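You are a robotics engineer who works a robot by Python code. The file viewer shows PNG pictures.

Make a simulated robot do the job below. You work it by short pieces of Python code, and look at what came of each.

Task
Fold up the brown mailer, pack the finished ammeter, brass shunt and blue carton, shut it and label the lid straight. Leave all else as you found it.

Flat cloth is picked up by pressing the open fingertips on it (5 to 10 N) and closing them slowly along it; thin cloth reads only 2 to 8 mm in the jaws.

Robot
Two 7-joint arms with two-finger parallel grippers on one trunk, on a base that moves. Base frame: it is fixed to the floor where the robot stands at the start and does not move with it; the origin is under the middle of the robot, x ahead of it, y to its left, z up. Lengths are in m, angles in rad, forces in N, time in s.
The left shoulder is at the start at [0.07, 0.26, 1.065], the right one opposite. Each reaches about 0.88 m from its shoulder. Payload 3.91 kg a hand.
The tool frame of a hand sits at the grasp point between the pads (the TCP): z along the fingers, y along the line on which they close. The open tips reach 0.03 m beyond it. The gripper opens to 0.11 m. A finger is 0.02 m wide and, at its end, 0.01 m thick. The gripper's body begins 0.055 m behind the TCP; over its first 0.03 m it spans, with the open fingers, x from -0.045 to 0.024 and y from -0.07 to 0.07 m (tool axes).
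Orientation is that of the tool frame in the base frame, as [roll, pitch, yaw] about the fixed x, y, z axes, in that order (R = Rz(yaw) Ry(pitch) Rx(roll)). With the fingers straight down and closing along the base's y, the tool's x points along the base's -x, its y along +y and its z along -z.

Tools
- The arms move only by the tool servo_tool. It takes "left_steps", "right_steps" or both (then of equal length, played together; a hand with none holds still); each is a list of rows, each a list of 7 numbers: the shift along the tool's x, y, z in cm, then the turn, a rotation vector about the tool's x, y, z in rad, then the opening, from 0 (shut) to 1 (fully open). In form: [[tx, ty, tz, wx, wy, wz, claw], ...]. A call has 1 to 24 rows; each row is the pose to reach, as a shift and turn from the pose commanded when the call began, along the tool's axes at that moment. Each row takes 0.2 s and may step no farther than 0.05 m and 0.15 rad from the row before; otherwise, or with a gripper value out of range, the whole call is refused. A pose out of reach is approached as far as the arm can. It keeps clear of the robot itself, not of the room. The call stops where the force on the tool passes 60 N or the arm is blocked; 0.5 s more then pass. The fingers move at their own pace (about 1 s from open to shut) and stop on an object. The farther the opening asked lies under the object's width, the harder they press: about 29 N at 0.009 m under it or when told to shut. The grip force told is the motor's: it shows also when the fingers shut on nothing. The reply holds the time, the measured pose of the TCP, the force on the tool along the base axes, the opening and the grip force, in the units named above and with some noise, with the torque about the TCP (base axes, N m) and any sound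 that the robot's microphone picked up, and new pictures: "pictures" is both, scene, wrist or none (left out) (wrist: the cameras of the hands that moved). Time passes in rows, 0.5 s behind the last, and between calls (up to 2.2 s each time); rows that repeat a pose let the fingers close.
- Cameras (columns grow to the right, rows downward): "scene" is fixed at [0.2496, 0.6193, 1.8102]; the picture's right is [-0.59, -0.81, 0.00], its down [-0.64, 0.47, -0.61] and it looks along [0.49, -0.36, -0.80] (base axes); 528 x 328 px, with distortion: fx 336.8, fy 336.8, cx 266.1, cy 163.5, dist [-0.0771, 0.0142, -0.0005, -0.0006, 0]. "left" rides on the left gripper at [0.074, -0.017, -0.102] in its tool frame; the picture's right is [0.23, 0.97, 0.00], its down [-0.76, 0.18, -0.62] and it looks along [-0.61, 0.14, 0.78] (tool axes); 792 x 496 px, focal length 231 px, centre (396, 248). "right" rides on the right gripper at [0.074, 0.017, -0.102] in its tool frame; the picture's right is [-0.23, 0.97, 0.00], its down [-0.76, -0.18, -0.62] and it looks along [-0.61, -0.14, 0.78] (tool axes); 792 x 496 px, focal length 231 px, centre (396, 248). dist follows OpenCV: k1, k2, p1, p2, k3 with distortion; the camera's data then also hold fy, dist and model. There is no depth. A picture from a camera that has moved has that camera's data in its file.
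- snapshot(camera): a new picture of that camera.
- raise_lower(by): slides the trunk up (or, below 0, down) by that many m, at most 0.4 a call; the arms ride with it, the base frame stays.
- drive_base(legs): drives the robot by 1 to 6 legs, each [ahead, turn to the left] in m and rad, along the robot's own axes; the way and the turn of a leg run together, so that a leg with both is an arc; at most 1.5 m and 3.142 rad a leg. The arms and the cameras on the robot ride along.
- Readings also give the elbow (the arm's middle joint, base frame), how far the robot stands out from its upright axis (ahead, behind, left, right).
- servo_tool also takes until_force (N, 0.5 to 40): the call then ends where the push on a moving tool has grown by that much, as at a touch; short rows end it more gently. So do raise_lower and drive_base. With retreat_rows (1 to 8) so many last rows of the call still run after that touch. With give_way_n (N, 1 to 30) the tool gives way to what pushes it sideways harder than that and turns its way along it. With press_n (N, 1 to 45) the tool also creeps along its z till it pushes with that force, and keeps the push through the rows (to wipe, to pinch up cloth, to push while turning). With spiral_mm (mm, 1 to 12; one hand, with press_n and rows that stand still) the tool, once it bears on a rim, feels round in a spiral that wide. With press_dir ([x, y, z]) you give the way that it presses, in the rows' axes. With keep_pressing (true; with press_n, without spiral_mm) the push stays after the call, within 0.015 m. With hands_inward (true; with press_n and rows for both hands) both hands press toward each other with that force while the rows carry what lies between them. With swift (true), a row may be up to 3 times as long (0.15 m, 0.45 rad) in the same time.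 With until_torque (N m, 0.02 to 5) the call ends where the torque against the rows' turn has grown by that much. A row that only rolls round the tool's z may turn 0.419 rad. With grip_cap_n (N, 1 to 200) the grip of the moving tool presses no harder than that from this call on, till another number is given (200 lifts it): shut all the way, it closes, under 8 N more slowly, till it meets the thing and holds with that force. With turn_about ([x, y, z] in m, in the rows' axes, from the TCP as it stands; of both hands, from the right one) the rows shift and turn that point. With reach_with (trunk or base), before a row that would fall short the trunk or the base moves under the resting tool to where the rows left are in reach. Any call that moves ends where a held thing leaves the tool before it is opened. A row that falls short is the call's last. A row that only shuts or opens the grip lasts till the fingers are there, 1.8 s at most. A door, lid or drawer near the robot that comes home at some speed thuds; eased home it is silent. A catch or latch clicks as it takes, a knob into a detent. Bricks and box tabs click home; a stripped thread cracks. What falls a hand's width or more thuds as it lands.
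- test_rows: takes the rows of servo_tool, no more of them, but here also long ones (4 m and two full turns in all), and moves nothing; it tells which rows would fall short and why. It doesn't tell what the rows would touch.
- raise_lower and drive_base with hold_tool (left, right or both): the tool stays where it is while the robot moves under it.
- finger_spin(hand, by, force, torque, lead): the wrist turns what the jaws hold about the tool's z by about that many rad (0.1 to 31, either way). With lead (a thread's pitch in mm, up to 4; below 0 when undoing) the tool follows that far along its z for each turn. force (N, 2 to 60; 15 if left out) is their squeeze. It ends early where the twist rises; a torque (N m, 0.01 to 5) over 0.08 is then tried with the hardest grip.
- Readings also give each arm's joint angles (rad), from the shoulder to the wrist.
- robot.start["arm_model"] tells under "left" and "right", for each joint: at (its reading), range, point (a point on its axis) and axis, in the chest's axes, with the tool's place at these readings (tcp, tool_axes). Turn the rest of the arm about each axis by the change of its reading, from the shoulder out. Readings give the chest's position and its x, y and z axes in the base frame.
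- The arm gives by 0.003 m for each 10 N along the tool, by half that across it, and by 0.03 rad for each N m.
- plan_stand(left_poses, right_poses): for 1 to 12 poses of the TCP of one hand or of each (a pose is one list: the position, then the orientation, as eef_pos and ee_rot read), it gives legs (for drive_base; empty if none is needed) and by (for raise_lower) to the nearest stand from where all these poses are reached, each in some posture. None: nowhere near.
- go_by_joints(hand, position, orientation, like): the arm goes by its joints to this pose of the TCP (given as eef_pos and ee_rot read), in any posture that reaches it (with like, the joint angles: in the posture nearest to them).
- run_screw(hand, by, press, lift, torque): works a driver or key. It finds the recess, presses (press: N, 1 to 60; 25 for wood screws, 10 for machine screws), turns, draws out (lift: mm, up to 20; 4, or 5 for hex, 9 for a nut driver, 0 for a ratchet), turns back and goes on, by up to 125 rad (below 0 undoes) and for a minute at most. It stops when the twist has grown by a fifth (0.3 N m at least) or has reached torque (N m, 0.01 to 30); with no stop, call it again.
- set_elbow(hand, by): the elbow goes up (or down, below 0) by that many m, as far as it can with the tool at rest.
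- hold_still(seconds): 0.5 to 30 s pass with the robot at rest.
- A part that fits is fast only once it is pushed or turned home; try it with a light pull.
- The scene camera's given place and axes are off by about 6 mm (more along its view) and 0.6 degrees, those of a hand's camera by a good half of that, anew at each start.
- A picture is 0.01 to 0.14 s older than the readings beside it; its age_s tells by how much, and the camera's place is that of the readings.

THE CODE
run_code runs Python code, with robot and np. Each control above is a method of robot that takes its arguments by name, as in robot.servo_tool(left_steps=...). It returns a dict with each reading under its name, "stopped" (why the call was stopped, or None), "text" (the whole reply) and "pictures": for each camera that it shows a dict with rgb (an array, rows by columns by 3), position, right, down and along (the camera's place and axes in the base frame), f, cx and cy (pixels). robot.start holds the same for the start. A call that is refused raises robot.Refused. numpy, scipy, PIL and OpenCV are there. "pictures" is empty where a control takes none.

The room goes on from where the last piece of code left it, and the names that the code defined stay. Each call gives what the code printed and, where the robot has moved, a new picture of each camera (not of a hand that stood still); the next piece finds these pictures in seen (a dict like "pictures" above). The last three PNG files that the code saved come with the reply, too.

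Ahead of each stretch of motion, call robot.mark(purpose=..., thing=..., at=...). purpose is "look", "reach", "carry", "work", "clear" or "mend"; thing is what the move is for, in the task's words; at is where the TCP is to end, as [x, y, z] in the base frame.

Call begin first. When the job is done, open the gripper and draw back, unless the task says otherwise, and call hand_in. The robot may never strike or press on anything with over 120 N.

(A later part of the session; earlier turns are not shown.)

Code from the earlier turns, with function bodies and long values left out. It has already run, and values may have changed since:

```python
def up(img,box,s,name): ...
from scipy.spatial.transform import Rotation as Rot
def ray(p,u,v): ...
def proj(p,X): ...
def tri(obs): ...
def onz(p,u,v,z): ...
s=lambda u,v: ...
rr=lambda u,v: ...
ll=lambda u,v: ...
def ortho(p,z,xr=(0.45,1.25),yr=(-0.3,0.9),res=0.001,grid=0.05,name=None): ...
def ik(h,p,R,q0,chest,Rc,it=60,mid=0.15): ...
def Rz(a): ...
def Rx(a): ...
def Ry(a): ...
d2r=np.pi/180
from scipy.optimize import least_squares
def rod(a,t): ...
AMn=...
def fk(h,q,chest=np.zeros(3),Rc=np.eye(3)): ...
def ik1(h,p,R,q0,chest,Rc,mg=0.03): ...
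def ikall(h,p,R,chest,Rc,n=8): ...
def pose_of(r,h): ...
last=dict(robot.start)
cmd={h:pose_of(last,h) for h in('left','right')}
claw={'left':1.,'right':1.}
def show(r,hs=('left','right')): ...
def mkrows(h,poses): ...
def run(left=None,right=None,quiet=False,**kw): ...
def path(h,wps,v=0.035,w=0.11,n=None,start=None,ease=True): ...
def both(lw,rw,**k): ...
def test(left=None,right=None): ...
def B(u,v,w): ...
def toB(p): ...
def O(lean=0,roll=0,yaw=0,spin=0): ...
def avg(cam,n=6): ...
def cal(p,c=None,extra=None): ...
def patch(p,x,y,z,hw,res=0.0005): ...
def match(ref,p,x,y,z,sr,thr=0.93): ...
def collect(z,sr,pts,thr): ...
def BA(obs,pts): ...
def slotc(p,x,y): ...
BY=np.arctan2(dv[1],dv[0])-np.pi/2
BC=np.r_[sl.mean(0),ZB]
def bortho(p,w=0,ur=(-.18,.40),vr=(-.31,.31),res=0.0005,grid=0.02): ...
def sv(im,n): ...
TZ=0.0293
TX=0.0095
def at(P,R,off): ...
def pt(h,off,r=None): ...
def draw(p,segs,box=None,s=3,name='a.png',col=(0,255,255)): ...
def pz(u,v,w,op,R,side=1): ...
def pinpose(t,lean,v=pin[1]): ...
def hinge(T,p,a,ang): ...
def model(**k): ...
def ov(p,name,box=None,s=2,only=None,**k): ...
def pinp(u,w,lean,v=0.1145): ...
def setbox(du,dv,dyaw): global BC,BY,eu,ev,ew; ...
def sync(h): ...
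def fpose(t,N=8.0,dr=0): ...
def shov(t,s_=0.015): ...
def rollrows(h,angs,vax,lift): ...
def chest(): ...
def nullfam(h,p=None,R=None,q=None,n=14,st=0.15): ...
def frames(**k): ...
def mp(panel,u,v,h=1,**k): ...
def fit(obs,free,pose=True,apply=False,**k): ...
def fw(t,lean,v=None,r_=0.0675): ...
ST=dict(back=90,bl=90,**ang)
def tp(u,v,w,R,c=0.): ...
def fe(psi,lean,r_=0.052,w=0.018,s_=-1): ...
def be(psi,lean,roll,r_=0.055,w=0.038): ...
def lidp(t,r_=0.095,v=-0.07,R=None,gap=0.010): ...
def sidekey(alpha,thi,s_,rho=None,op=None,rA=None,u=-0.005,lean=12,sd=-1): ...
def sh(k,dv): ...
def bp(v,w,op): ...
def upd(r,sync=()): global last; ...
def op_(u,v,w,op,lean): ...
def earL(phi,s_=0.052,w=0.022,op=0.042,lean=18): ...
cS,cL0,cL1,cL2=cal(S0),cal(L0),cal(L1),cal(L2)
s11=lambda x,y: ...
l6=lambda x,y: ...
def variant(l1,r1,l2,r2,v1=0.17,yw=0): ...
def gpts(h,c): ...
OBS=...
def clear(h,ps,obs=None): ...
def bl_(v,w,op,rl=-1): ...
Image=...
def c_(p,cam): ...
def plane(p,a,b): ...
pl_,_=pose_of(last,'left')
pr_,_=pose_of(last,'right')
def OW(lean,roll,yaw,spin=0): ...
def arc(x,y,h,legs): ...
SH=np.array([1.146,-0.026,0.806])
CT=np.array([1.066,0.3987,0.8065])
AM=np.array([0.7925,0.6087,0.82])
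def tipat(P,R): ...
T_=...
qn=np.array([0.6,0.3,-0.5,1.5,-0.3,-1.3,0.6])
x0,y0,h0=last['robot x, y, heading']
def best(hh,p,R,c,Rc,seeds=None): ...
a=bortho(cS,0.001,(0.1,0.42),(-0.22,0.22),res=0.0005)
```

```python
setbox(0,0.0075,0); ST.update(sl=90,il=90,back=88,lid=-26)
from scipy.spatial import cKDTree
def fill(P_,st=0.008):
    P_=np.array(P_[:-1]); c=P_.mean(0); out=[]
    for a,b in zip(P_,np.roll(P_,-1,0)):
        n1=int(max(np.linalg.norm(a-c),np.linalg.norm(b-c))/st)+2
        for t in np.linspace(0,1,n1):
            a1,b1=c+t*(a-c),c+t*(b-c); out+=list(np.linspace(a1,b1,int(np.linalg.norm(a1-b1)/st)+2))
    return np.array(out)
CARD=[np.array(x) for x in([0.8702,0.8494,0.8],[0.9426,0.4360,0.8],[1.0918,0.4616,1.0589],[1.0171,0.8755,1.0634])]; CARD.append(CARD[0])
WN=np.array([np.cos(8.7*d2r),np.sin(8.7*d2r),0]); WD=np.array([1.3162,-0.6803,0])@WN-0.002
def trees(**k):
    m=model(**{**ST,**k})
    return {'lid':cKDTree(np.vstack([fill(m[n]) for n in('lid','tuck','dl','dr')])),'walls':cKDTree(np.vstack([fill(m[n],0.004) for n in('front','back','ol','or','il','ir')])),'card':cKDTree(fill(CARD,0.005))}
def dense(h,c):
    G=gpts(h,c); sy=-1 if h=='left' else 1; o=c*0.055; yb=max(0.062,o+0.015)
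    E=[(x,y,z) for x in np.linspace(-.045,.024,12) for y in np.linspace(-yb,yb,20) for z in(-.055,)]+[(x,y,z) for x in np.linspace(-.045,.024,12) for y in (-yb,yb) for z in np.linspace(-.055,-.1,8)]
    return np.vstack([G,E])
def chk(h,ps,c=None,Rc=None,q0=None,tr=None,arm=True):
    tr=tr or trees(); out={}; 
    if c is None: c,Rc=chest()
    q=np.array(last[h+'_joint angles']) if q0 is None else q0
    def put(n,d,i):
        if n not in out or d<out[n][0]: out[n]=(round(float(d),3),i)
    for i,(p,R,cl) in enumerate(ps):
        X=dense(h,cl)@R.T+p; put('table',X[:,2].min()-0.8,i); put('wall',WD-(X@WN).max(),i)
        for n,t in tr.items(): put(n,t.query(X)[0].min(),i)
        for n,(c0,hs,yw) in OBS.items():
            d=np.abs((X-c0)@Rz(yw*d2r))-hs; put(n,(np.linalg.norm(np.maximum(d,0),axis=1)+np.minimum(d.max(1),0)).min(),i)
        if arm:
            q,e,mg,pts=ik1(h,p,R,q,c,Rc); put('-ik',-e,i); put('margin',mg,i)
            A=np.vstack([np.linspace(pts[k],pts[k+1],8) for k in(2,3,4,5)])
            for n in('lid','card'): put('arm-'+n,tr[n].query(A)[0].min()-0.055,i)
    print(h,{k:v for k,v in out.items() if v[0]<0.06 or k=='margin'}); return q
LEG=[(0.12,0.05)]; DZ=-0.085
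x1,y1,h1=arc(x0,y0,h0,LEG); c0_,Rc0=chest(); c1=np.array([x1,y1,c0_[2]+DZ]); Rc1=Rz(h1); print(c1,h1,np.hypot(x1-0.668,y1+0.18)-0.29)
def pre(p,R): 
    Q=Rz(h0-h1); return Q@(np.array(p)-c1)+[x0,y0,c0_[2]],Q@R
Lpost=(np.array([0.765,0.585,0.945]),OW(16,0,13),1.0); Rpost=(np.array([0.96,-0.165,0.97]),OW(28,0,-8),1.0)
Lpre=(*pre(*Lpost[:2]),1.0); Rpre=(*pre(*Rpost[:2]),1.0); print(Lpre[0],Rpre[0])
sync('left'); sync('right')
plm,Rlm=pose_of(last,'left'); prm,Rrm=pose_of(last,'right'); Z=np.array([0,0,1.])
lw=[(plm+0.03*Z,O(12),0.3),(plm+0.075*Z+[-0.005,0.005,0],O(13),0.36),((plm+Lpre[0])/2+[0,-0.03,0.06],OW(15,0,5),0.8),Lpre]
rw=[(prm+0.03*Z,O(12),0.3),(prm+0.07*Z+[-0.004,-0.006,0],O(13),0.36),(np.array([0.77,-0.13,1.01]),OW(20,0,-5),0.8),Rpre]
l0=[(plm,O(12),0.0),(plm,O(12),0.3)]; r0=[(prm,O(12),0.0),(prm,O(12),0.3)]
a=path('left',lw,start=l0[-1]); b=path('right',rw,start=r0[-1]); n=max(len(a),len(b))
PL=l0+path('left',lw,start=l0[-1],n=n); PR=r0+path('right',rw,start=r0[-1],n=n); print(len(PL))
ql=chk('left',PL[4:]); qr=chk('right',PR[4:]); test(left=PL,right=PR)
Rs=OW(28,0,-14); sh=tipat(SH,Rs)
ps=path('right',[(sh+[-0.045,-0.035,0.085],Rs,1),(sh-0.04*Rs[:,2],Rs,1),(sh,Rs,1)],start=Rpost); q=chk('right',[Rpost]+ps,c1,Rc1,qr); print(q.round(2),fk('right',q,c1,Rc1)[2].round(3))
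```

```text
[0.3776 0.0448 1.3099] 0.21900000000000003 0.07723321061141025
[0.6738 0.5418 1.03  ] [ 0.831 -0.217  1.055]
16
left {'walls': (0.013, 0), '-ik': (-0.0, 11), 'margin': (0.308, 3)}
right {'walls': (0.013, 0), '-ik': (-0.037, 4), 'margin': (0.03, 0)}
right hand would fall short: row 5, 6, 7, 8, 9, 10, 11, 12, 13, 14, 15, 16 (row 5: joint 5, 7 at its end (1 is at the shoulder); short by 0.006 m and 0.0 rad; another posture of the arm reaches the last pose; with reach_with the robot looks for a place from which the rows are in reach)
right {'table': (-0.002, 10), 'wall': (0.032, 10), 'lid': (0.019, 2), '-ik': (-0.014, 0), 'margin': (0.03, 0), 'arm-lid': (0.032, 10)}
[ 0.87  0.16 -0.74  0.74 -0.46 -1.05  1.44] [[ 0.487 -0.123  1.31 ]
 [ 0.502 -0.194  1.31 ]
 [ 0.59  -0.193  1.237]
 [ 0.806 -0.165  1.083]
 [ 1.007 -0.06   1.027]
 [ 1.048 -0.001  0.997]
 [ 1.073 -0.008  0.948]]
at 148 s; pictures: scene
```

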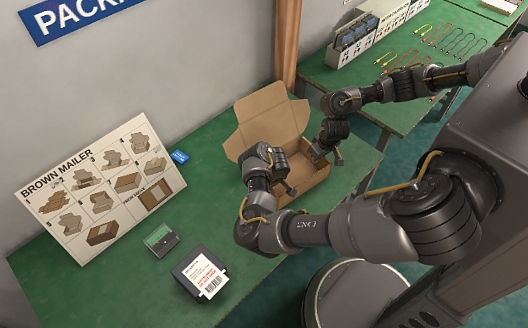

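```python
Rpost=(np.array([0.98,-0.17,0.96]),OW(32,8,0),1.0); Rpre=(*pre(*Rpost[:2]),1.0); print(Rpre[0])
for l1,l2,l3,r2,r3,y3 in ((16,22,30,3,10,0),(17,25,35,0,5,8),(17,25,35,5,15,-5)):
    rw=[(prm+0.03*Z+[-0.002,0,0],O(l1),0.3),(prm+0.068*Z+[-0.002,-0.006,0],O(l2,r2),0.36),(np.array([0.78,-0.11,0.985]),OW(l3,r3,y3),0.8),Rpre]
    PR=r0+path('right',rw,start=r0[-1],n=n)
    qr=chk('right',PR[2:]); test(right=PR); print(qr.round(2))
```

```text
[ 0.8508 -0.223   1.045 ]
right {'table': (0.041, 0), 'lid': (0.055, 8), 'walls': (0.013, 0), '-ik': (-0.013, 4), 'margin': (0.03, 1)}
right hand would fall short: row 5, 6, 7, 8 (row 5: joint 5, 7 at its end (1 is at the shoulder); short by 0.008 m and 0.017 rad; another posture of the arm reaches the last pose; with reach_with the robot looks for a place from which the rows are in reach)
[ 1.17  0.97 -1.45  1.96 -1.03 -0.73  2.58]
right {'table': (0.042, 0), 'lid': (0.058, 8), 'walls': (0.013, 0), '-ik': (-0.02, 3), 'margin': (0.03, 1)}
right hand would fall short: row 5, 6, 7, 8 (row 5: joint 5, 7 at its end (1 is at the shoulder); short by 0.012 m and 0.035 rad; another posture of the arm reaches the last pose; with reach_with the robot looks for a place from which the rows are in reach)
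[ 1.17  0.97 -1.45  1.96 -1.03 -0.73  2.58]
right {'table': (0.043, 0), 'lid': (0.053, 8), 'walls': (0.013, 0), '-ik': (-0.008, 4), 'margin': (0.03, 1)}
right hand would fall short: row 6, 7, 8 (row 6: joint 5, 7 at its end (1 is at the shoulder); short by 0.011 m and 0.035 rad; another posture of the arm reaches the last pose; with reach_with the robot looks for a place from which the rows are in reach)
[ 1.17  0.97 -1.45  1.96 -1.03 -0.73  2.58]
at 148 s; pictures: scene
```

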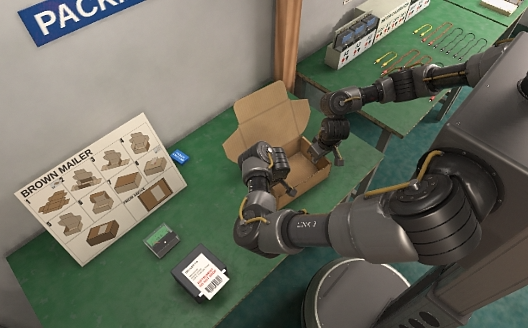

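```python
def fam(h,p,R,c,Rc,q0,j=2,vals=np.arange(-2.0,1.01,0.25)):
    rg=AMn[h]['rg']; i0=int(np.argmin(abs(vals-q0[j]))); res={}
    for order in (range(i0,len(vals)),range(i0,-1,-1)):
        q=q0.copy()
        for i in order:
            def f(x):
                P_,T,_,_=fk(h,x,c,Rc); return np.r_[P_-p,0.3*Rot.from_matrix(T@R.T).as_rotvec(),0.3*(x[j]-vals[i])]
            s_=least_squares(f,q,max_nfev=40); q=s_.x; res[i]=(q,np.linalg.norm(s_.fun))
    for i in sorted(res):
        q,e=res[i]; print('  ',q.round(2),'e%.3f'%e,'mg %.2f'%np.min(np.minimum(q-rg[:,0],rg[:,1]-q)),'elbow',fk(h,q,c,Rc)[2][3].round(2))
qr0=np.array(last['right_joint angles'])
fam('right',prm,O(12),c0_,Rc0,qr0)
print(); fam('right',np.array([0.74,0.10,0.97]),O(25),c1,Rc1,qr0)
```

```text
   [ 1.17  0.15 -2.    1.47 -1.02 -0.55  3.05] e0.000 mg -0.05 elbow [ 0.71 -0.2   1.24]
   [ 1.03  0.2  -1.75  1.44 -1.15 -0.68  2.91] e0.000 mg 0.09 elbow [ 0.69 -0.22  1.2 ]
   [ 0.9   0.22 -1.5   1.41 -1.26 -0.82  2.78] e0.000 mg 0.21 elbow [ 0.67 -0.23  1.16]
   [ 0.76  0.22 -1.25  1.39 -1.35 -0.97  2.64] e0.000 mg 0.12 elbow [ 0.64 -0.23  1.13]
   [ 0.64  0.18 -1.    1.37 -1.41 -1.13  2.49] e0.000 mg 0.05 elbow [ 0.61 -0.23  1.1 ]
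   [ 0.51  0.12 -0.75  1.36 -1.44 -1.3   2.31] e0.000 mg 0.03 elbow [ 0.57 -0.22  1.08]
   [ 0.37  0.05 -0.5   1.4  -1.28 -1.48  1.94] e0.000 mg 0.18 elbow [ 0.53 -0.2   1.05]
   [ 0.31 -0.06 -0.26  1.43 -1.4  -1.62  1.83] e0.016 mg 0.07 elbow [ 0.5  -0.17  1.05]
   [ 0.52 -0.26  0.    0.84 -2.5  -2.06  2.82] e0.000 mg -1.04 elbow [ 0.56 -0.09  1.09]
   [ 0.46 -0.32  0.25  0.93 -2.37 -2.18  2.47] e0.000 mg -0.91 elbow [ 0.54 -0.08  1.09]
   [ 0.47 -0.4   0.5   0.93 -2.37 -2.34  2.26] e0.000 mg -0.90 elbow [ 0.53 -0.06  1.09]
   [ 0.5  -0.47  0.75  0.91 -2.4  -2.51  2.1 ] e0.000 mg -0.94 elbow [ 0.53 -0.04  1.1 ]
   [ 0.56 -0.53  1.    0.87 -2.46 -2.67  1.96] e0.000 mg -0.99 elbow [ 0.53 -0.03  1.12]

   [ 1.58 -0.28 -2.    2.16 -1.61 -0.42  4.33] e0.000 mg -1.32 elbow [0.82 0.01 1.3 ]
   [ 1.31 -0.2  -1.75  2.14 -2.02 -0.48  4.32] e0.000 mg -1.32 elbow [ 0.82 -0.02  1.21]
   [ 1.05 -0.19 -1.5   2.12 -2.43 -0.54  4.35] e0.000 mg -1.35 elbow [ 0.79 -0.03  1.13]
   [ 0.78 -0.25 -1.25  2.1  -2.87 -0.59  4.43] e0.000 mg -1.42 elbow [ 0.73 -0.02  1.06]
   [ 0.49 -0.38 -1.    2.1  -3.38 -0.59  4.54] e0.000 mg -1.91 elbow [0.64 0.   1.02]
   [ 0.18 -0.6  -0.75  2.12 -3.94 -0.53  4.63] e0.000 mg -2.47 elbow [0.53 0.05 1.02]
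   [-0.16 -0.94 -0.5   2.15 -4.59 -0.43  4.65] e0.000 mg -3.12 elbow [0.43 0.11 1.1 ]
   [-0.46 -1.35 -0.26  2.17 -5.21 -0.37  4.57] e0.011 mg -3.74 elbow [0.42 0.17 1.23]
   [-0.44 -1.58  0.    2.17 -5.49 -0.36  4.51] e0.018 mg -4.03 elbow [0.45 0.18 1.3 ]
   [-0.46 -1.8   0.26  2.18 -5.85 -0.33  4.5 ] e0.010 mg -4.39 elbow [0.48 0.18 1.37]
   [-0.8  -2.23  0.5   2.19 -6.57 -0.31  4.45] e0.000 mg -5.10 elbow [0.61 0.15 1.44]
   [-1.13 -2.57  0.75  2.18 -7.17 -0.34  4.38] e0.000 mg -5.71 elbow [0.73 0.09 1.42]
   [-1.41 -2.78  1.    2.17 -7.65 -0.39  4.34] e0.000 mg -6.19 elbow [0.8  0.03 1.35]
at 148 s; pictures: none, as the robot has not moved
```

```python
Rwait=(np.array([0.83,-0.20,1.01]),OW(26,12,-5),1.0)
for r1,r2,r3,y3 in ((8,16,24,-10),(10,20,28,-15),(6,14,20,-20)):
    rw=[(prm+0.03*Z+[-0.002,-0.004,0],O(13,r1,y3*0.1),0.4),(prm+0.064*Z+[-0.002,-0.016,0],O(15,r2,y3*0.4),0.5),(np.array([0.77,-0.10,0.955]),OW(20,r3,y3),0.8),Rwait]
    r0=[(prm,O(12),0.0),(prm,O(12),0.35)]
    PR=r0+path('right',rw,start=r0[-1],n=16)
    qr=chk('right',PR[2:]); test(right=PR); print(qr.round(2))
```

```text
right {'table': (0.032, 0), 'lid': (0.047, 10), 'walls': (0.015, 1), '-ik': (-0.0, 15), 'margin': (0.183, 4)}
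every row is in reach
[ 1.06  0.93 -1.38  1.93 -1.02 -0.68  2.6 ]
right {'table': (0.031, 0), 'lid': (0.046, 10), 'walls': (0.015, 1), '-ik': (-0.0, 15), 'margin': (0.207, 0)}
every row is in reach
[ 1.06  0.93 -1.38  1.93 -1.02 -0.68  2.6 ]
right {'table': (0.036, 0), 'lid': (0.041, 9), 'walls': (0.015, 1), '-ik': (-0.001, 6), 'margin': (0.03, 4)}
every row is in reach
[ 1.06  0.93 -1.38  1.93 -1.02 -0.68  2.6 ]
at 148 s; pictures: scene
```

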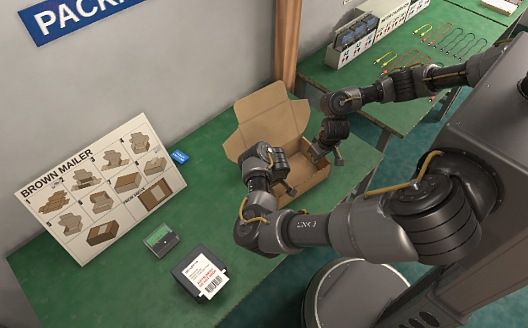

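```python
r1,r2,r3,y3=8,16,24,-10
rw=[(prm+0.03*Z+[-0.002,-0.004,0],O(13,r1,y3*0.1),0.4),(prm+0.064*Z+[-0.002,-0.016,0],O(15,r2,y3*0.4),0.5),(np.array([0.77,-0.10,0.955]),OW(20,r3,y3),0.8),Rwait]
Lam=(np.array([0.772,0.604,0.915]),OW(14,0,13),1.0)
lw=[(plm+0.03*Z,O(12),0.35),(plm+0.078*Z+[-0.004,0.008,0],O(13),0.45),(np.array([0.745,0.42,0.955]),OW(14,0,6),0.8),Lam]
l0=[(plm,O(12),0.0),(plm,O(12),0.35)]
PR=r0+path('right',rw,start=r0[-1],n=16); PL=l0+path('left',lw,start=l0[-1],n=16)
chk('left',PL[2:]); test(left=PL,right=PR)
k=8; print(PL[k-1][0],PR[k-1][0])
robot.mark(purpose='clear',thing='brown mailer',at=PL[k-1][0].tolist())
r=run(left=PL[:k],right=PR[:k],grip_cap_n=25)
Lb=avg('left',3); Rb=avg('right',3)
```

```text
left {'table': (0.038, 0), 'walls': (0.016, 0), 'meter': (0.044, 15), '-ik': (-0.0, 15), 'margin': (0.332, 3)}
every row is in reach
[0.7375 0.2966 0.9459] [ 0.7322 -0.0159  0.9269]
t 151.2 stopped: None
 left: p [0.7367 0.2947 0.9445] err mm [-0.8 -1.9 -1.4] rot err 0.025 F [0.1, 0.8, 0.5] M [0.02, -0.04, 0.01] w 0.0652 g 0.0 q [ 1.04  0.5  -1.4   1.64 -1.36 -0.65  2.44]
 right: p [ 0.7311 -0.0182  0.926 ] err mm [-1.1 -2.3 -0.9] rot err 0.011 F [0.6, 0.2, -0.8] M [-0.01, -0.04, -0.01] w 0.06 g 0.0 q [ 0.7   0.46 -1.12  1.83 -1.27 -0.94  2.76]
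  > left joints allow a turn about the tool's z of: [5.76, -0.524]
  > right joints allow a turn about the tool's z of: [0.349, -6.283]
  > stops so far: 1
at 151 s; pictures: scene, right, left
```

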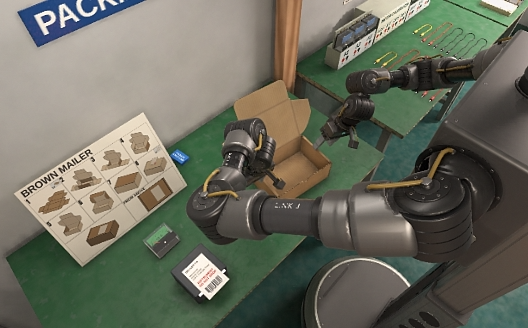

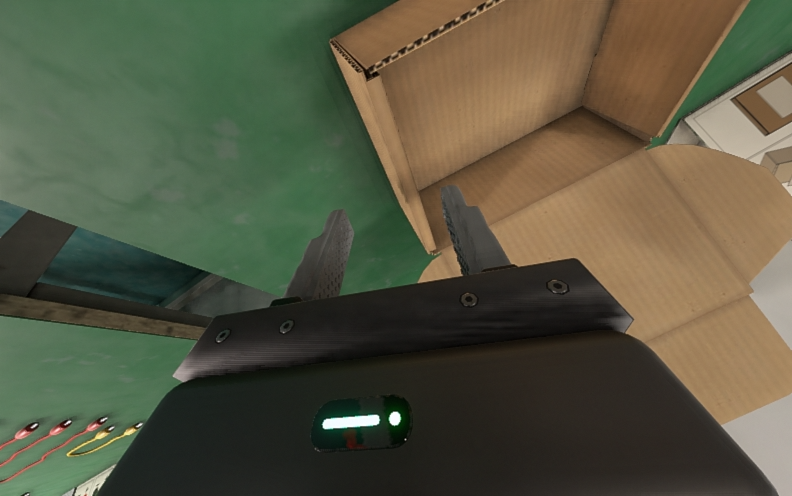

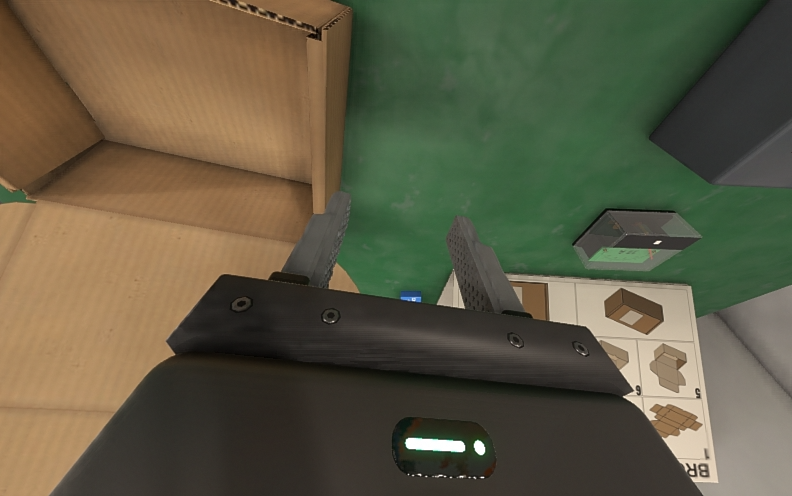

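```python
ov(Lb,'/tmp/a.png',(0,0,400,496),2.5,only=('base','front','back','lid','tuck','dl','dr','ol','or'),**ST)
ov(Rb,'/tmp/b.png',(310,0,792,440),2.5,only=('base','front','back','lid','tuck','dl','dr','ol','or'),**ST)
robot.mark(purpose='reach',thing='finished ammeter',at=PL[-1][0].tolist())
r=run(left=PL[k:],right=PR[k:])
Lm=avg('left',3); Rw=avg('right',3)
c0,hs,yw=OBS['meter']; print(OBS['meter'])
def boxsegs(c0,hs,yw):
    V=np.array([[sx,sy,sz] for sz in(-1,1) for sx,sy in((-1,-1),(1,-1),(1,1),(-1,1))])*hs@Rz(yw*d2r).T+c0
    return [V[[0,1,2,3,0]],V[[4,5,6,7,4]]]+[V[[i,i+4]] for i in range(4)]
draw(Lm,boxsegs(c0,hs,yw),(250,100,550,330),4,'/tmp/c.png')
```

```text
t 153.7 stopped: None
 left: p [0.7722 0.6032 0.9192] err mm [ 0.2 -0.8  4.2] rot err 0.027 F [-0.6, -0.1, -0.7] M [-0.02, -0.01, 0.03] w 0.1083 g 0.1 q [ 1.11  0.8  -1.51  1.   -0.94 -0.19  1.75]
 right: p [ 0.8296 -0.2029  1.0082] err mm [-0.4 -2.9 -1.8] rot err 0.008 F [-0.5, 0.5, 0.3] M [0.0, 0.02, -0.02] w 0.11 g 0.1 q [ 0.8   0.87 -0.97  1.92 -1.23 -0.75  2.53]
  > left joints allow a turn about the tool's z of: [5.236, -5.934]
  > right joints allow a turn about the tool's z of: [0.524, -5.585]
  > stops so far: 1
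(array([0.7925, 0.6087, 0.82  ]), array([0.033, 0.043, 0.021]), 13)
at 154 s; pictures: scene, right, left, a.png, b.png, c.png
```

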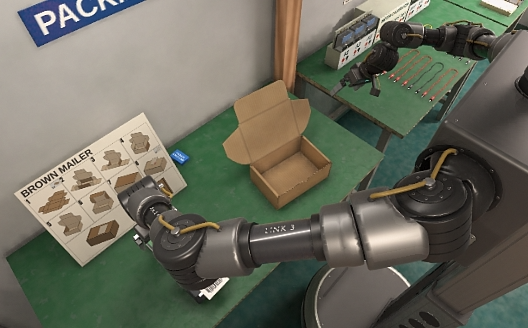

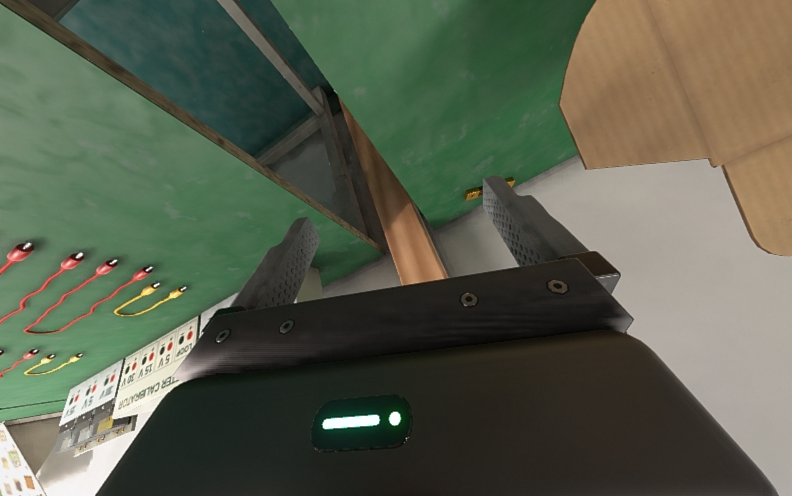

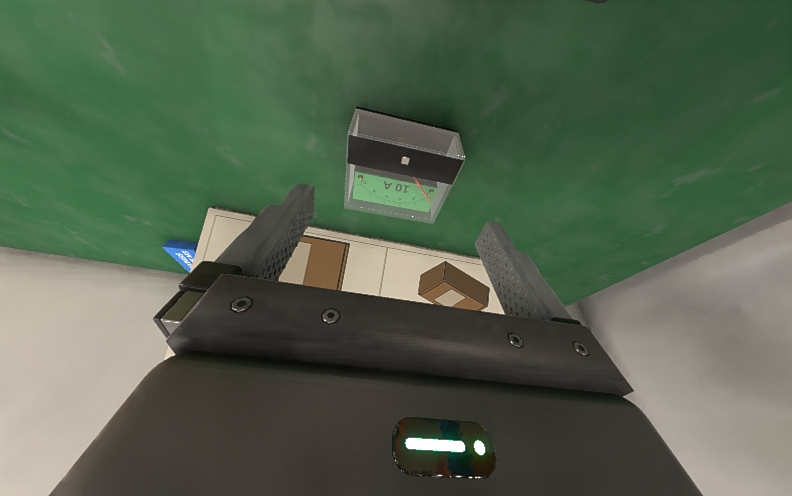

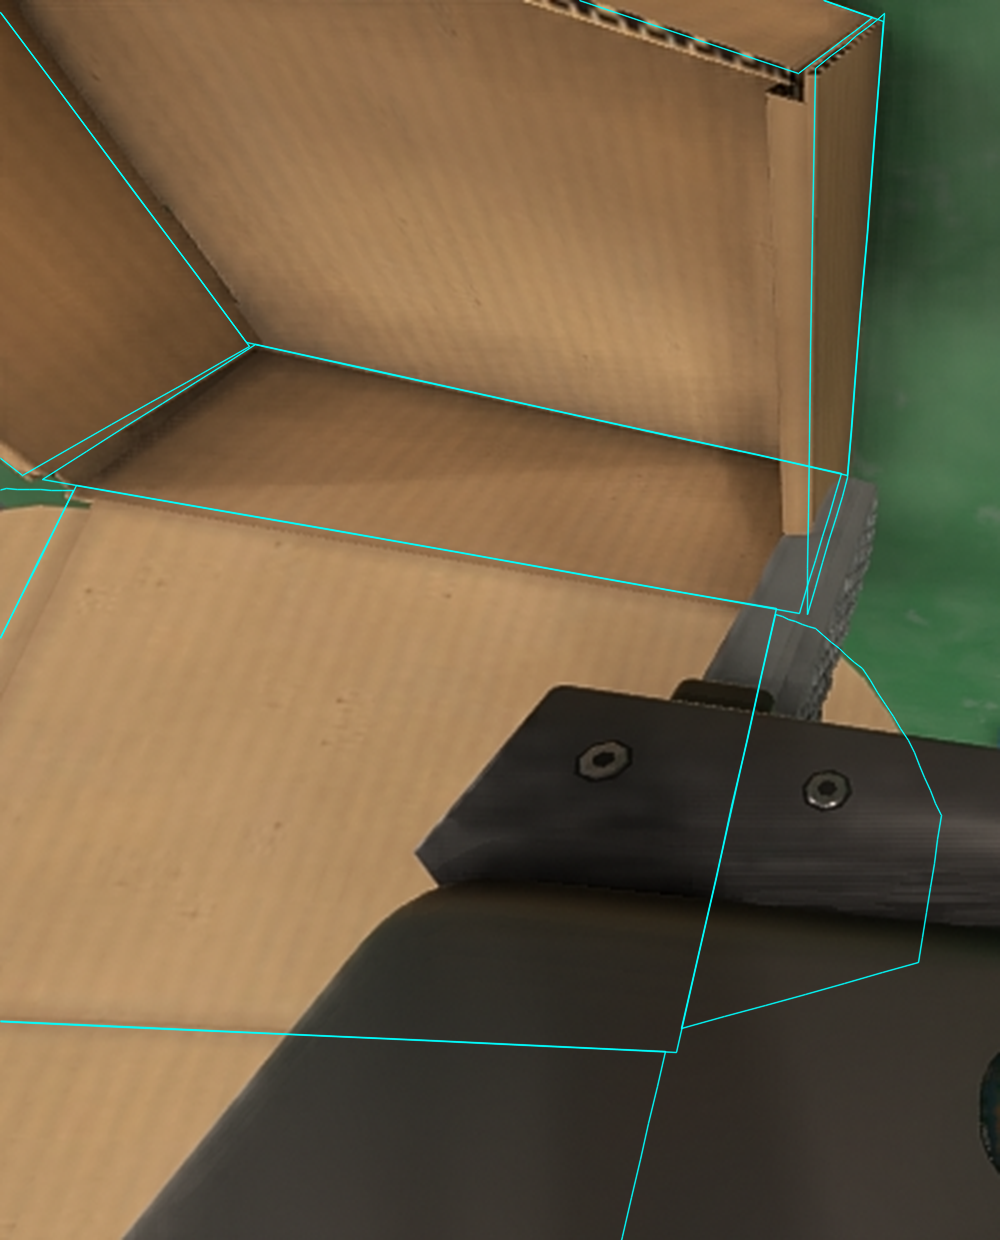

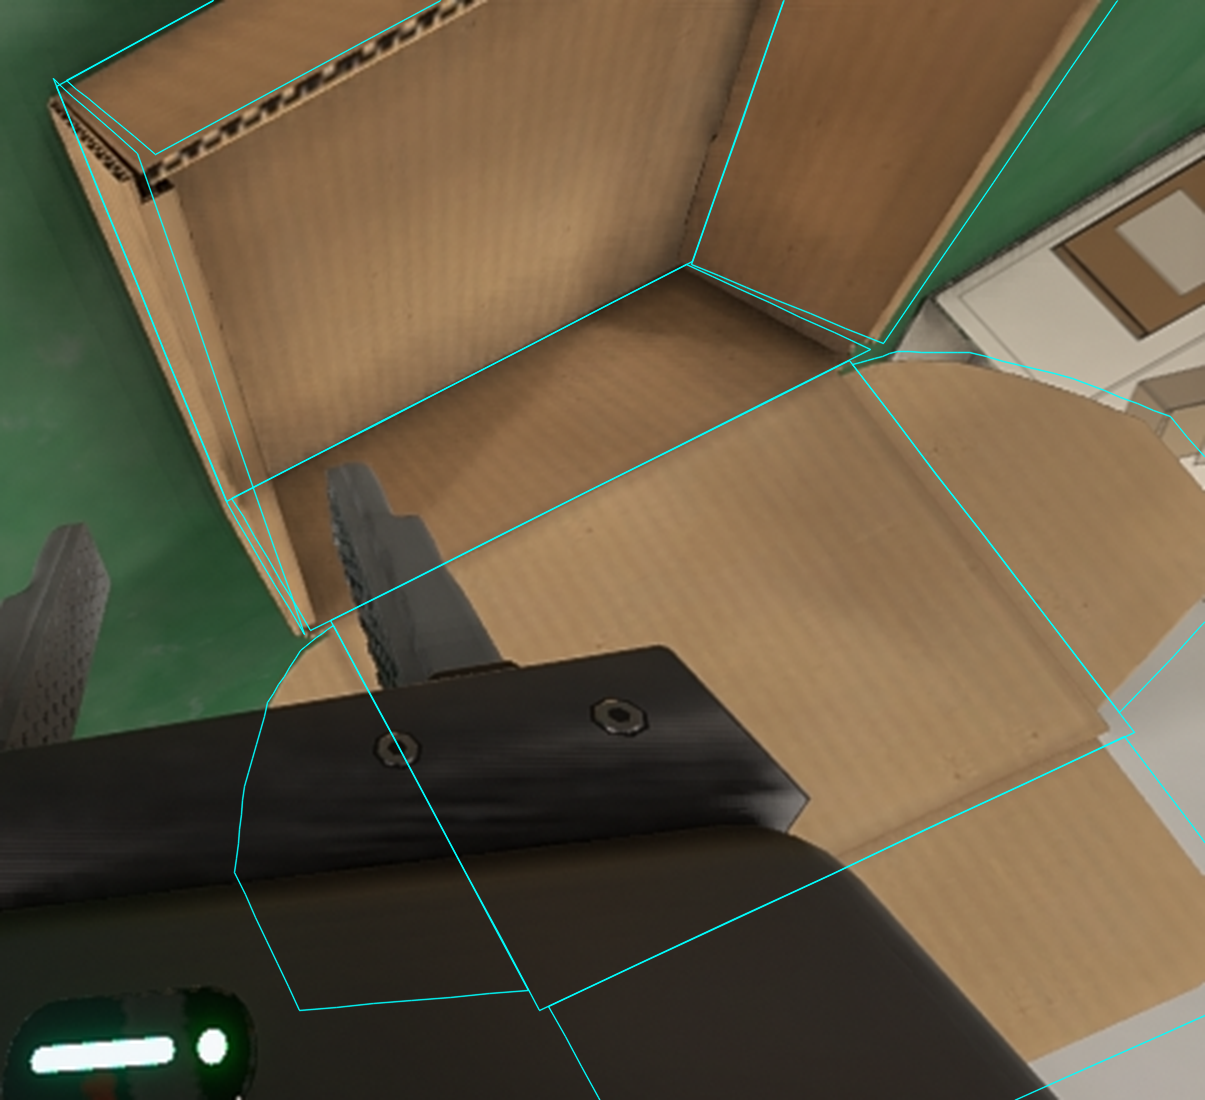

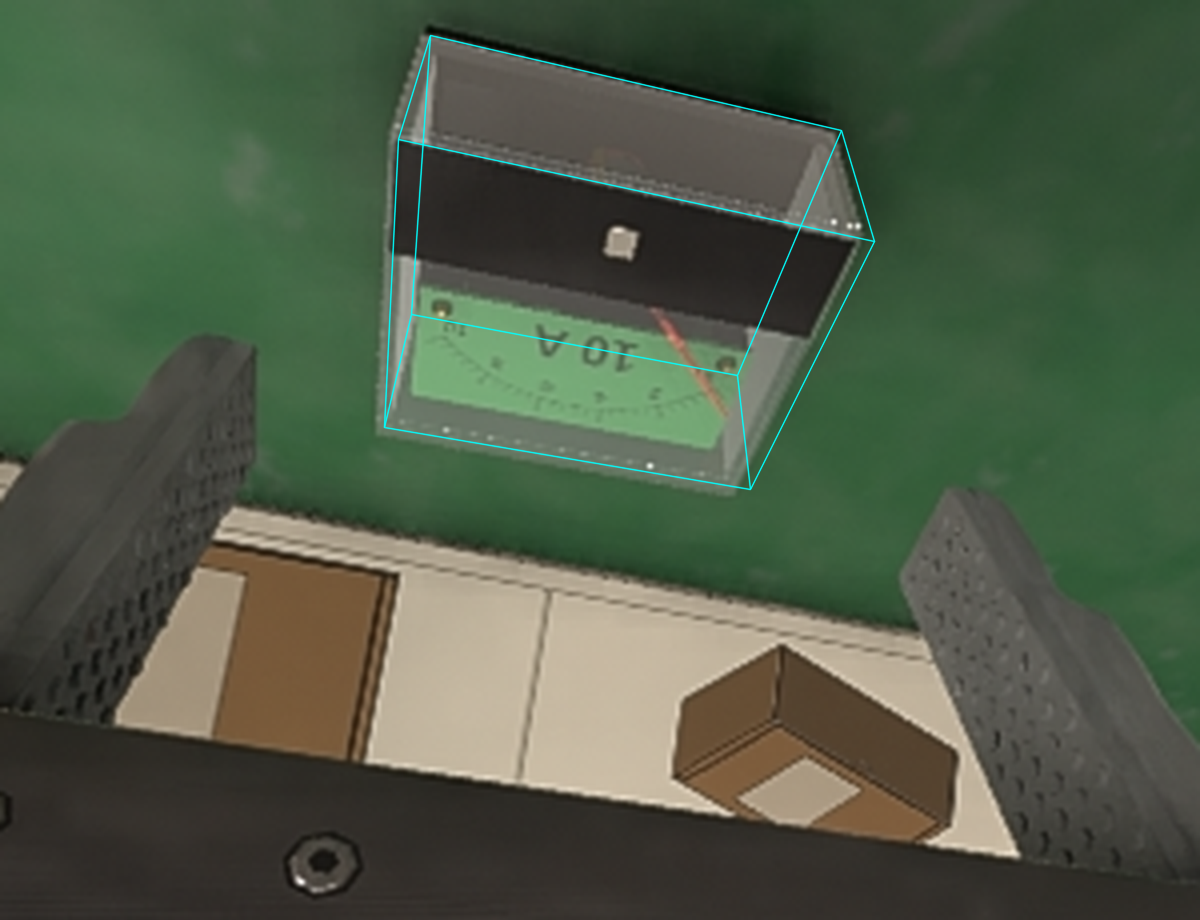

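```python
z_=lambda x,y,ox:(ox+x/2.5,y/2.5)
obs=[(Rb,'or',-78,-201.5,*z_(138,178,310)),(Rb,'lid',309,106.5,*z_(1108,730,310)),(Rb,'lid',159,106.5,*z_(838,374,310)),(Rb,'base',76.5,110.5,*z_(683,265,310)),
(Rw,'lid',309,-106.5,716,166),(Rw,'dr',277,-181,585,169),(Lb,'ol',-78,201.5,*z_(806,80,0)),(Lb,'lid',159,-106.5,*z_(90,503,0)),(Lb,'base',76.5,-110.5,*z_(262,347,0))]
o=fit(obs,['back','lid','dr'],apply=True,**ST); ST.update(o); print(BC,BY/d2r)
ov(Rw,'/tmp/a.png',(500,0,792,300),3,only=('lid','tuck','dl','dr'),**ST)
AM=np.array([0.7928,0.6072,0.8])
Rg=OW(10,0,13); pg=at(AM+[0,0,0.0075],Rg,(0,0,TZ))+Rz(13*d2r)@[0.003,0,0]; print(pg)
G=path('left',[(pg-0.03*Rg[:,2],Rg,1.0),(pg,Rg,0.97)],v=0.03)
OB=dict(OBS); OBS.pop('meter'); q=chk('left',G)
Rp=O(10); 
def carry(pg,Rg,item,target,Rp): 
    off=Rg.T@(item-pg); return np.array(target)-Rp@off
pp=carry(pg,Rg,AM,B(-0.012,0.040,0.001),Rp); print(pp,toB(pp))
W=[(pg+[-0.002,-0.004,0.045],Rg,0),(np.array([0.775,0.50,0.945]),OW(13,0,9),0),(pp+[0,0.09,0.112],O(13,0,2),0),(pp+[0,0.008,0.09],O(11),0),(pp+[0,0,0.04],Rp,0),(pp+[0,0,0.003],Rp,0)]
Cr=path('left',W,start=(pg,Rg,0)); chk('left',[(p,R,0.8) for p,R,c in Cr],q0=q); print(len(Cr))
tr=trees(); V=np.vstack([np.linspace(a,b,12) for sg in boxsegs(AM+[0,0,0.021],np.array([0.034,0.043,0.021]),13) for a,b in zip(sg,sg[1:])]); Vt=(V-pg)@Rg
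print('item-walls',np.round([tr['walls'].query(Vt@R.T+p)[0].min() for p,R,c in Cr],3),'item-lid',min(tr['lid'].query(Vt@R.T+p)[0].min() for p,R,c in Cr))
test(left=G+Cr)
```

```text
du,dv,dyaw [ 1.91 -1.07  0.25] {'back': np.float64(85.9), 'lid': np.float64(-25.0), 'dr': np.float64(-2.1)} res [-0.7 -1.5 -0.6  2.6  0.9 -0.9 -3.2  3.4  0.5  0.7  0.9  2.6  0.3 -1.4  0.2 -2.2  3.7  2.2]
[0.7478 0.1216 0.8023] -0.41455550849620476
[0.7908 0.6067 0.8364]
left {'table': (0.005, 3), 'disp': (0.033, 3), 'label': (0.042, 3), '-ik': (-0.0, 3), 'margin': (0.304, 3)}
[0.734  0.1617 0.8396] [-0.0141  0.04    0.0374]
left {'table': (0.011, 19), 'walls': (0.012, 19), 'disp': (0.055, 0), 'label': (0.059, 0), '-ik': (-0.0, 19), 'margin': (0.262, 14)}
20
item-walls [0.317 0.315 0.309 0.293 0.266 0.234 0.202 0.168 0.132 0.093 0.057 0.029 0.027 0.025 0.017 0.022 0.027 0.029 0.029 0.029] item-lid 0.06033053333576328
every row is in reach
at 154 s; pictures: scene, a.png
```

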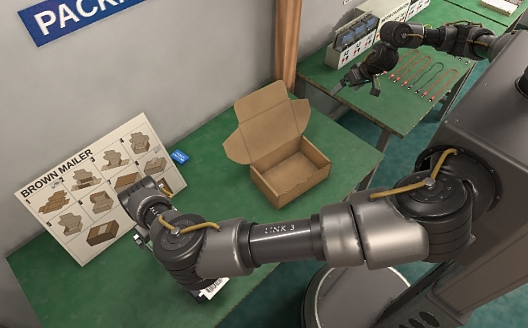

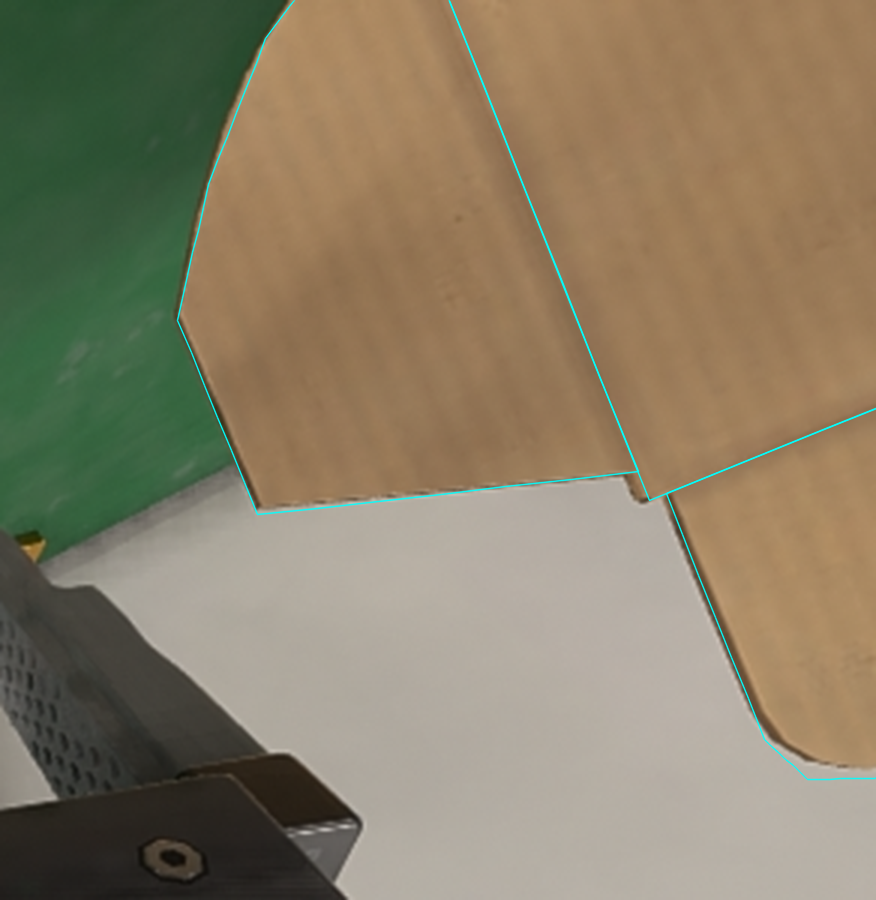

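```python
robot.mark(purpose='reach',thing='finished ammeter',at=pg.tolist())
r=run(left=G+[(pg,Rg,0.97),(pg,Rg,0.68)],grip_cap_n=18)
```

```text
t 156.7 stopped: None
 left: p [0.7917 0.6075 0.8411] err mm [0.9 0.8 4.7] rot err 0.024 F [-0.6, 0.6, -0.4] M [-0.06, -0.01, 0.0] w 0.0839 g 16.3 q [ 1.08  0.4  -2.04  0.25 -0.72  0.4   1.82]
  > left joints allow a turn about the tool's z of: [5.236, -1.222]
  > stops so far: 1
at 157 s; pictures: scene, left
```

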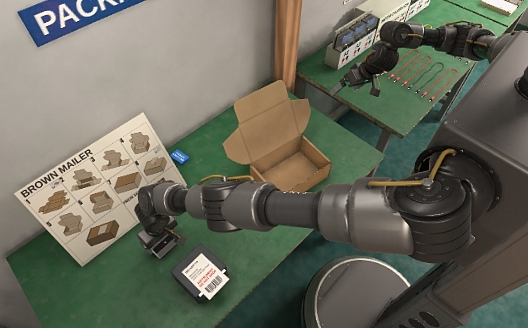

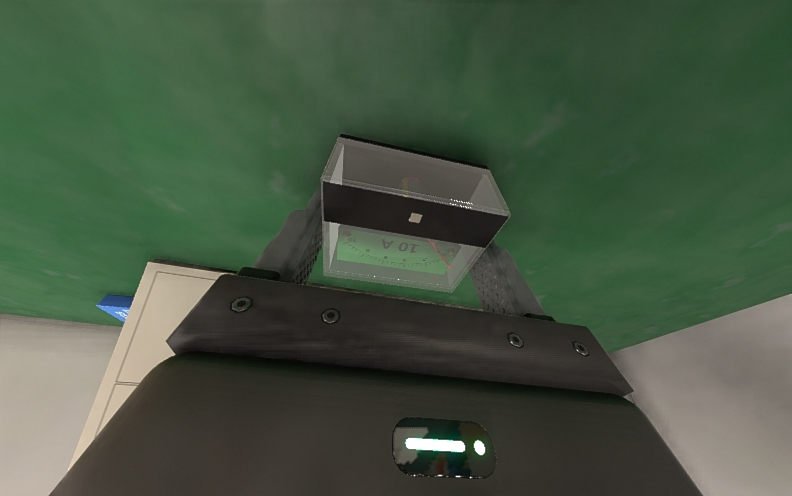

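```python
pm,Rm=pose_of(last,'left')
Rp=Rz(BY-13*d2r)@Rm; pp=carry(pm,Rm,AM,B(-0.012,0.040,0.001),Rp); print(toB(pp)); cl=claw['left']
W=[(pg+[-0.002,-0.004,0.048],Rg,cl),(np.array([0.775,0.50,0.95]),OW(13,0,9),cl),(pp+[0,0.09,0.112],O(13,0,2),cl),(pp+[0,0.008,0.09],O(11),cl),(pp+[0,0,0.04],Rp,cl),(pp+[0,0,0.008],Rp,cl)]
Cr=path('left',W)
robot.mark(purpose='carry',thing='finished ammeter',at=pp.tolist())
r=run(left=Cr)
if not r['stopped']:
    r=run(left=[(pp+[0,0,d],Rp,cl) for d in (0.004,0.001,-0.002,-0.005,-0.008)],until_force=2.5)
    print(toB(pose_of(last,'left')[0]))
```

```text
[-0.013   0.0405  0.0421]
t 161.6 stopped: None
 left: p [0.7321 0.1631 0.8482] err mm [-3.   0.9 -4.2] rot err 0.020 F [-0.3, 0.2, -1.5] M [0.0, -0.01, 0.01] w 0.0839 g 16.2 q [ 1.09  0.11 -1.84  1.28 -1.05 -0.52  2.5 ]
  > left joints allow a turn about the tool's z of: [5.934, -3.142]
  > stops so far: 1
t 162.7 stopped: stopped in row 3 (left hand): the force on the tool changed by as much as was asked; the commanded pose now lies on the row's line, as far along as the tool got
 left: p [0.7331 0.1634 0.8453] err mm [0. 0. 0.] rot err 0.000 F [-0.2, 0.5, -1.3] M [0.04, 0.0, 0.0] w 0.0839 g 16.5 q [ 1.08  0.11 -1.84  1.26 -1.04 -0.52  2.49]
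  > left joints allow a turn about the tool's z of: [5.934, -3.142]
  > stops so far: 1
  > stopped in row 3 (left hand): the force on the tool changed by as much as was asked; the commanded pose now lies on the row's line, as far along as the tool got
[-0.015   0.0417  0.043 ]
at 163 s; pictures: scene, left
```

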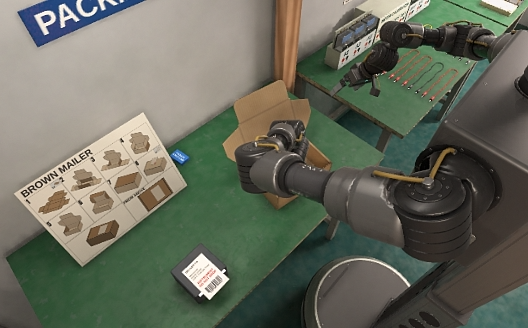

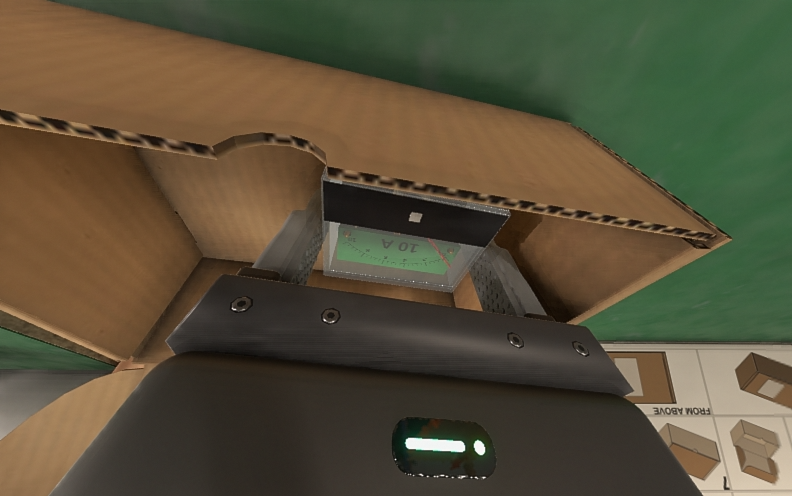

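```python
x0,y0,h0=last['robot x, y, heading']; c0_,Rc0=chest(); print(c0_,x0,y0,h0)
h0=np.arctan2(Rc0[1,0],Rc0[0,0]); x0,y0=c0_[:2]
LEG=[(0.13,0.03)]; DZ=1.265-c0_[2]
x1,y1,h1=arc(x0,y0,h0,LEG); c1=np.array([x1,y1,c0_[2]+DZ]); Rc1=Rz(h1); print(c1,h1,np.hypot(x1-0.668,y1+0.18)-0.29)
def post(p,R,f=1.0,dz=None):
    x,y,h=arc(x0,y0,h0,[(a*f,t*f) for a,t in LEG]); Q=Rz(h-h0); return Q@(np.array(p)-[x0,y0,0])+[x,y,DZ if dz is None else dz],Q@R
Lpost=(np.array([0.99,0.372,0.945]),OW(24,2,19),0.62); Lpre=(*pre(*Lpost[:2]),0.62); print(Lpre[0])
p,R=cmd['left']
l0=[(p,R,0.85)]
lw=[(p+0.04*Z+[-0.002,0,0],R,0.85),(p+0.085*Z+[-0.002,0.004,0],O(12),0.85),(np.array([0.76,0.30,1.02]),OW(20,0,10),0.7),Lpre]
PL=l0+path('left',lw,start=l0[-1]); ql=chk('left',PL); test(left=PL); print(len(PL))
for h,(p_,R_,c__) in (('left',Lpre),('right',Rwait)):
    chk(h,[(*post(p_,R_,f,0),c__) for f in np.linspace(0,1,6)]+[(*post(p_,R_,1,DZ*f),c__) for f in np.linspace(0,1,5)],arm=False)
def low(P,R,c,zc=0.802):
    p=np.array(P,float)-R@[0,0,0.026]; X=np.array([(x,s*(c*0.055+y),TZ) for x in(-TX,TX) for y in(0,0.01) for s in(1,-1)])@R.T+p
    return p+R[:,2]*(X[:,2].min()-zc)/-R[2,2]
Rc_=OW(23,3,20); pc=low(CT+Rz(16.3*d2r)@[0,-0.007,0],Rc_,0.62); print('carton',pc)
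ps=path('left',[(pc-0.05*Rc_[:,2]+[0,-0.003,0],Rc_,0.62),(pc,Rc_,0.62)],start=Lpost); q=chk('left',[Lpost]+ps,c1,Rc1,ql); print(q.round(2))
Rpost=(*post(*Rwait[:2]),1.0); print(Rpost[0])
Rs=OW(23,0,-14); sh=low(SH,Rs,1.0)
ps=path('right',[(sh+[-0.05,-0.02,0.07],Rs,1),(sh-0.03*Rs[:,2],Rs,1),(sh,Rs,1)],start=Rpost); q=chk('right',[Rpost]+ps,c1,Rc1); print(q.round(2))
```

```text
[0.2601 0.0208 1.3965] 0.2599 0.0217 0.169
[0.388  0.0441 1.265 ] 0.19495139336102615 0.06861977418821413
[0.8717 0.3305 1.0765]
left {'table': (0.012, 0), 'lid': (0.05, 13), 'walls': (0.008, 1), '-ik': (-0.0, 13), 'margin': (0.116, 6)}
every row is in reach
14
left {'lid': (0.005, 10), 'card': (0.03, 10)}
right {'table': (0.034, 10), 'lid': (0.044, 9)}
carton [1.0571 0.3864 0.8349]
left {'table': (0.001, 5), 'lid': (0.003, 1), 'card': (0.014, 5), '-ik': (-0.0, 5), 'margin': (0.257, 3), 'arm-lid': (0.049, 1), 'arm-card': (0.036, 5)}
[ 0.91  0.15 -0.58  0.82 -0.77 -1.14  1.29]
[ 0.9643 -0.1595  0.8785]
right {'table': (0.001, 9), 'wall': (0.032, 9), 'lid': (0.006, 3), '-ik': (-0.0, 9), 'margin': (0.101, 4), 'arm-lid': (0.032, 5)}
[ 0.9   0.13 -0.57  0.81 -0.7  -1.22  1.51]
at 163 s; pictures: scene
```

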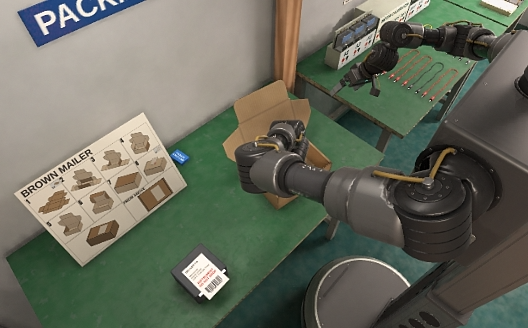

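```python
tr=trees()
def mind(h,ps,names=('lid','card')):
    return min(min(tr[n].query(dense(h,c)@R.T+p)[0].min() for n in names) for p,R,c in ps)
res=[]
for x in (1.0,1.02,1.035):
  for y in (0.36,0.372,0.384):
    for z in (0.90,0.93):
      for ln,yw in ((18,12),(18,20),(24,8)):
        Pz=(np.array([x,y,z]),OW(ln,2,yw),0.62); Pp=pre(*Pz[:2])
        ps=[(*post(*Pp,f,0),0.62) for f in (0,0.33,0.66,1)]+[(*post(*Pp,1,DZ*f),0.62) for f in (0.25,0.5,0.75,1)]
        res.append((mind('left',ps),x,y,z,ln,yw))
res.sort(reverse=True); print(np.round(res[:8],3))
```

```text
[[ 0.032  1.035  0.36   0.93  18.    20.   ]
 [ 0.026  1.035  0.36   0.93  18.    12.   ]
 [ 0.024  1.035  0.372  0.93  18.    20.   ]
 [ 0.022  1.02   0.372  0.93  18.    20.   ]
 [ 0.022  1.035  0.36   0.9   18.    20.   ]
 [ 0.021  1.035  0.372  0.93  18.    12.   ]
 [ 0.019  1.02   0.36   0.93  18.    20.   ]
 [ 0.018  1.02   0.372  0.93  18.    12.   ]]
at 163 s; pictures: none, as the robot has not moved
```

```python
Lpost=(np.array([1.035,0.362,0.925]),OW(19,2,19),0.62); Lpre=(*pre(*Lpost[:2]),0.62); print(Lpre[0])
p,R=cmd['left']; l0=[(p,R,0.85)]
lw=[(p+0.04*Z+[-0.002,0,0],R,0.85),(p+0.085*Z+[-0.002,0.004,0],O(12),0.85),(np.array([0.765,0.30,1.01]),OW(19,0,10),0.7),(np.array([0.85,0.335,1.055]),OW(19,0,15),0.62),Lpre]
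PL=l0+path('left',lw,start=l0[-1]); ql=chk('left',PL); test(left=PL); print(len(PL),ql.round(2))
Rc_=OW(20,3,19); pc=low(CT+Rz(16.3*d2r)@[0,-0.007,0],Rc_,0.62); print('carton',pc)
ps=path('left',[(pc-0.04*Rc_[:,2]+[0,-0.005,0],Rc_,0.62),(pc,Rc_,0.62)],start=Lpost); q=chk('left',[Lpost]+ps,c1,Rc1,ql); print(q.round(2))
ps=path('right',[(np.array([1.045,-0.115,0.90]),OW(24,5,-8),1),(sh+[-0.035,-0.005,0.055],Rs,1),(sh-0.025*Rs[:,2],Rs,1),(sh,Rs,1)],start=Rpost); q=chk('right',[Rpost]+ps,c1,Rc1); print(q.round(2))
```

```text
[0.9163 0.3192 1.0565]
left {'table': (0.012, 0), 'lid': (0.031, 12), 'walls': (0.008, 1), '-ik': (-0.0, 14), 'margin': (0.139, 6)}
every row is in reach
15 [ 1.47  0.24 -1.7   1.01 -1.21 -0.29  2.45]
carton [1.0586 0.3872 0.835 ]
left {'table': (0.001, 4), 'wall': (0.056, 4), 'lid': (0.028, 1), 'card': (0.014, 4), '-ik': (-0.0, 4), 'margin': (0.241, 2), 'arm-card': (0.032, 4)}
[ 0.94  0.12 -0.52  0.74 -0.77 -1.15  1.22]
right {'table': (0.001, 9), 'wall': (0.032, 9), 'lid': (0.017, 3), '-ik': (-0.0, 9), 'margin': (0.184, 6), 'arm-lid': (0.035, 9)}
[ 0.9   0.13 -0.57  0.81 -0.7  -1.22  1.51]
at 163 s; pictures: scene
```

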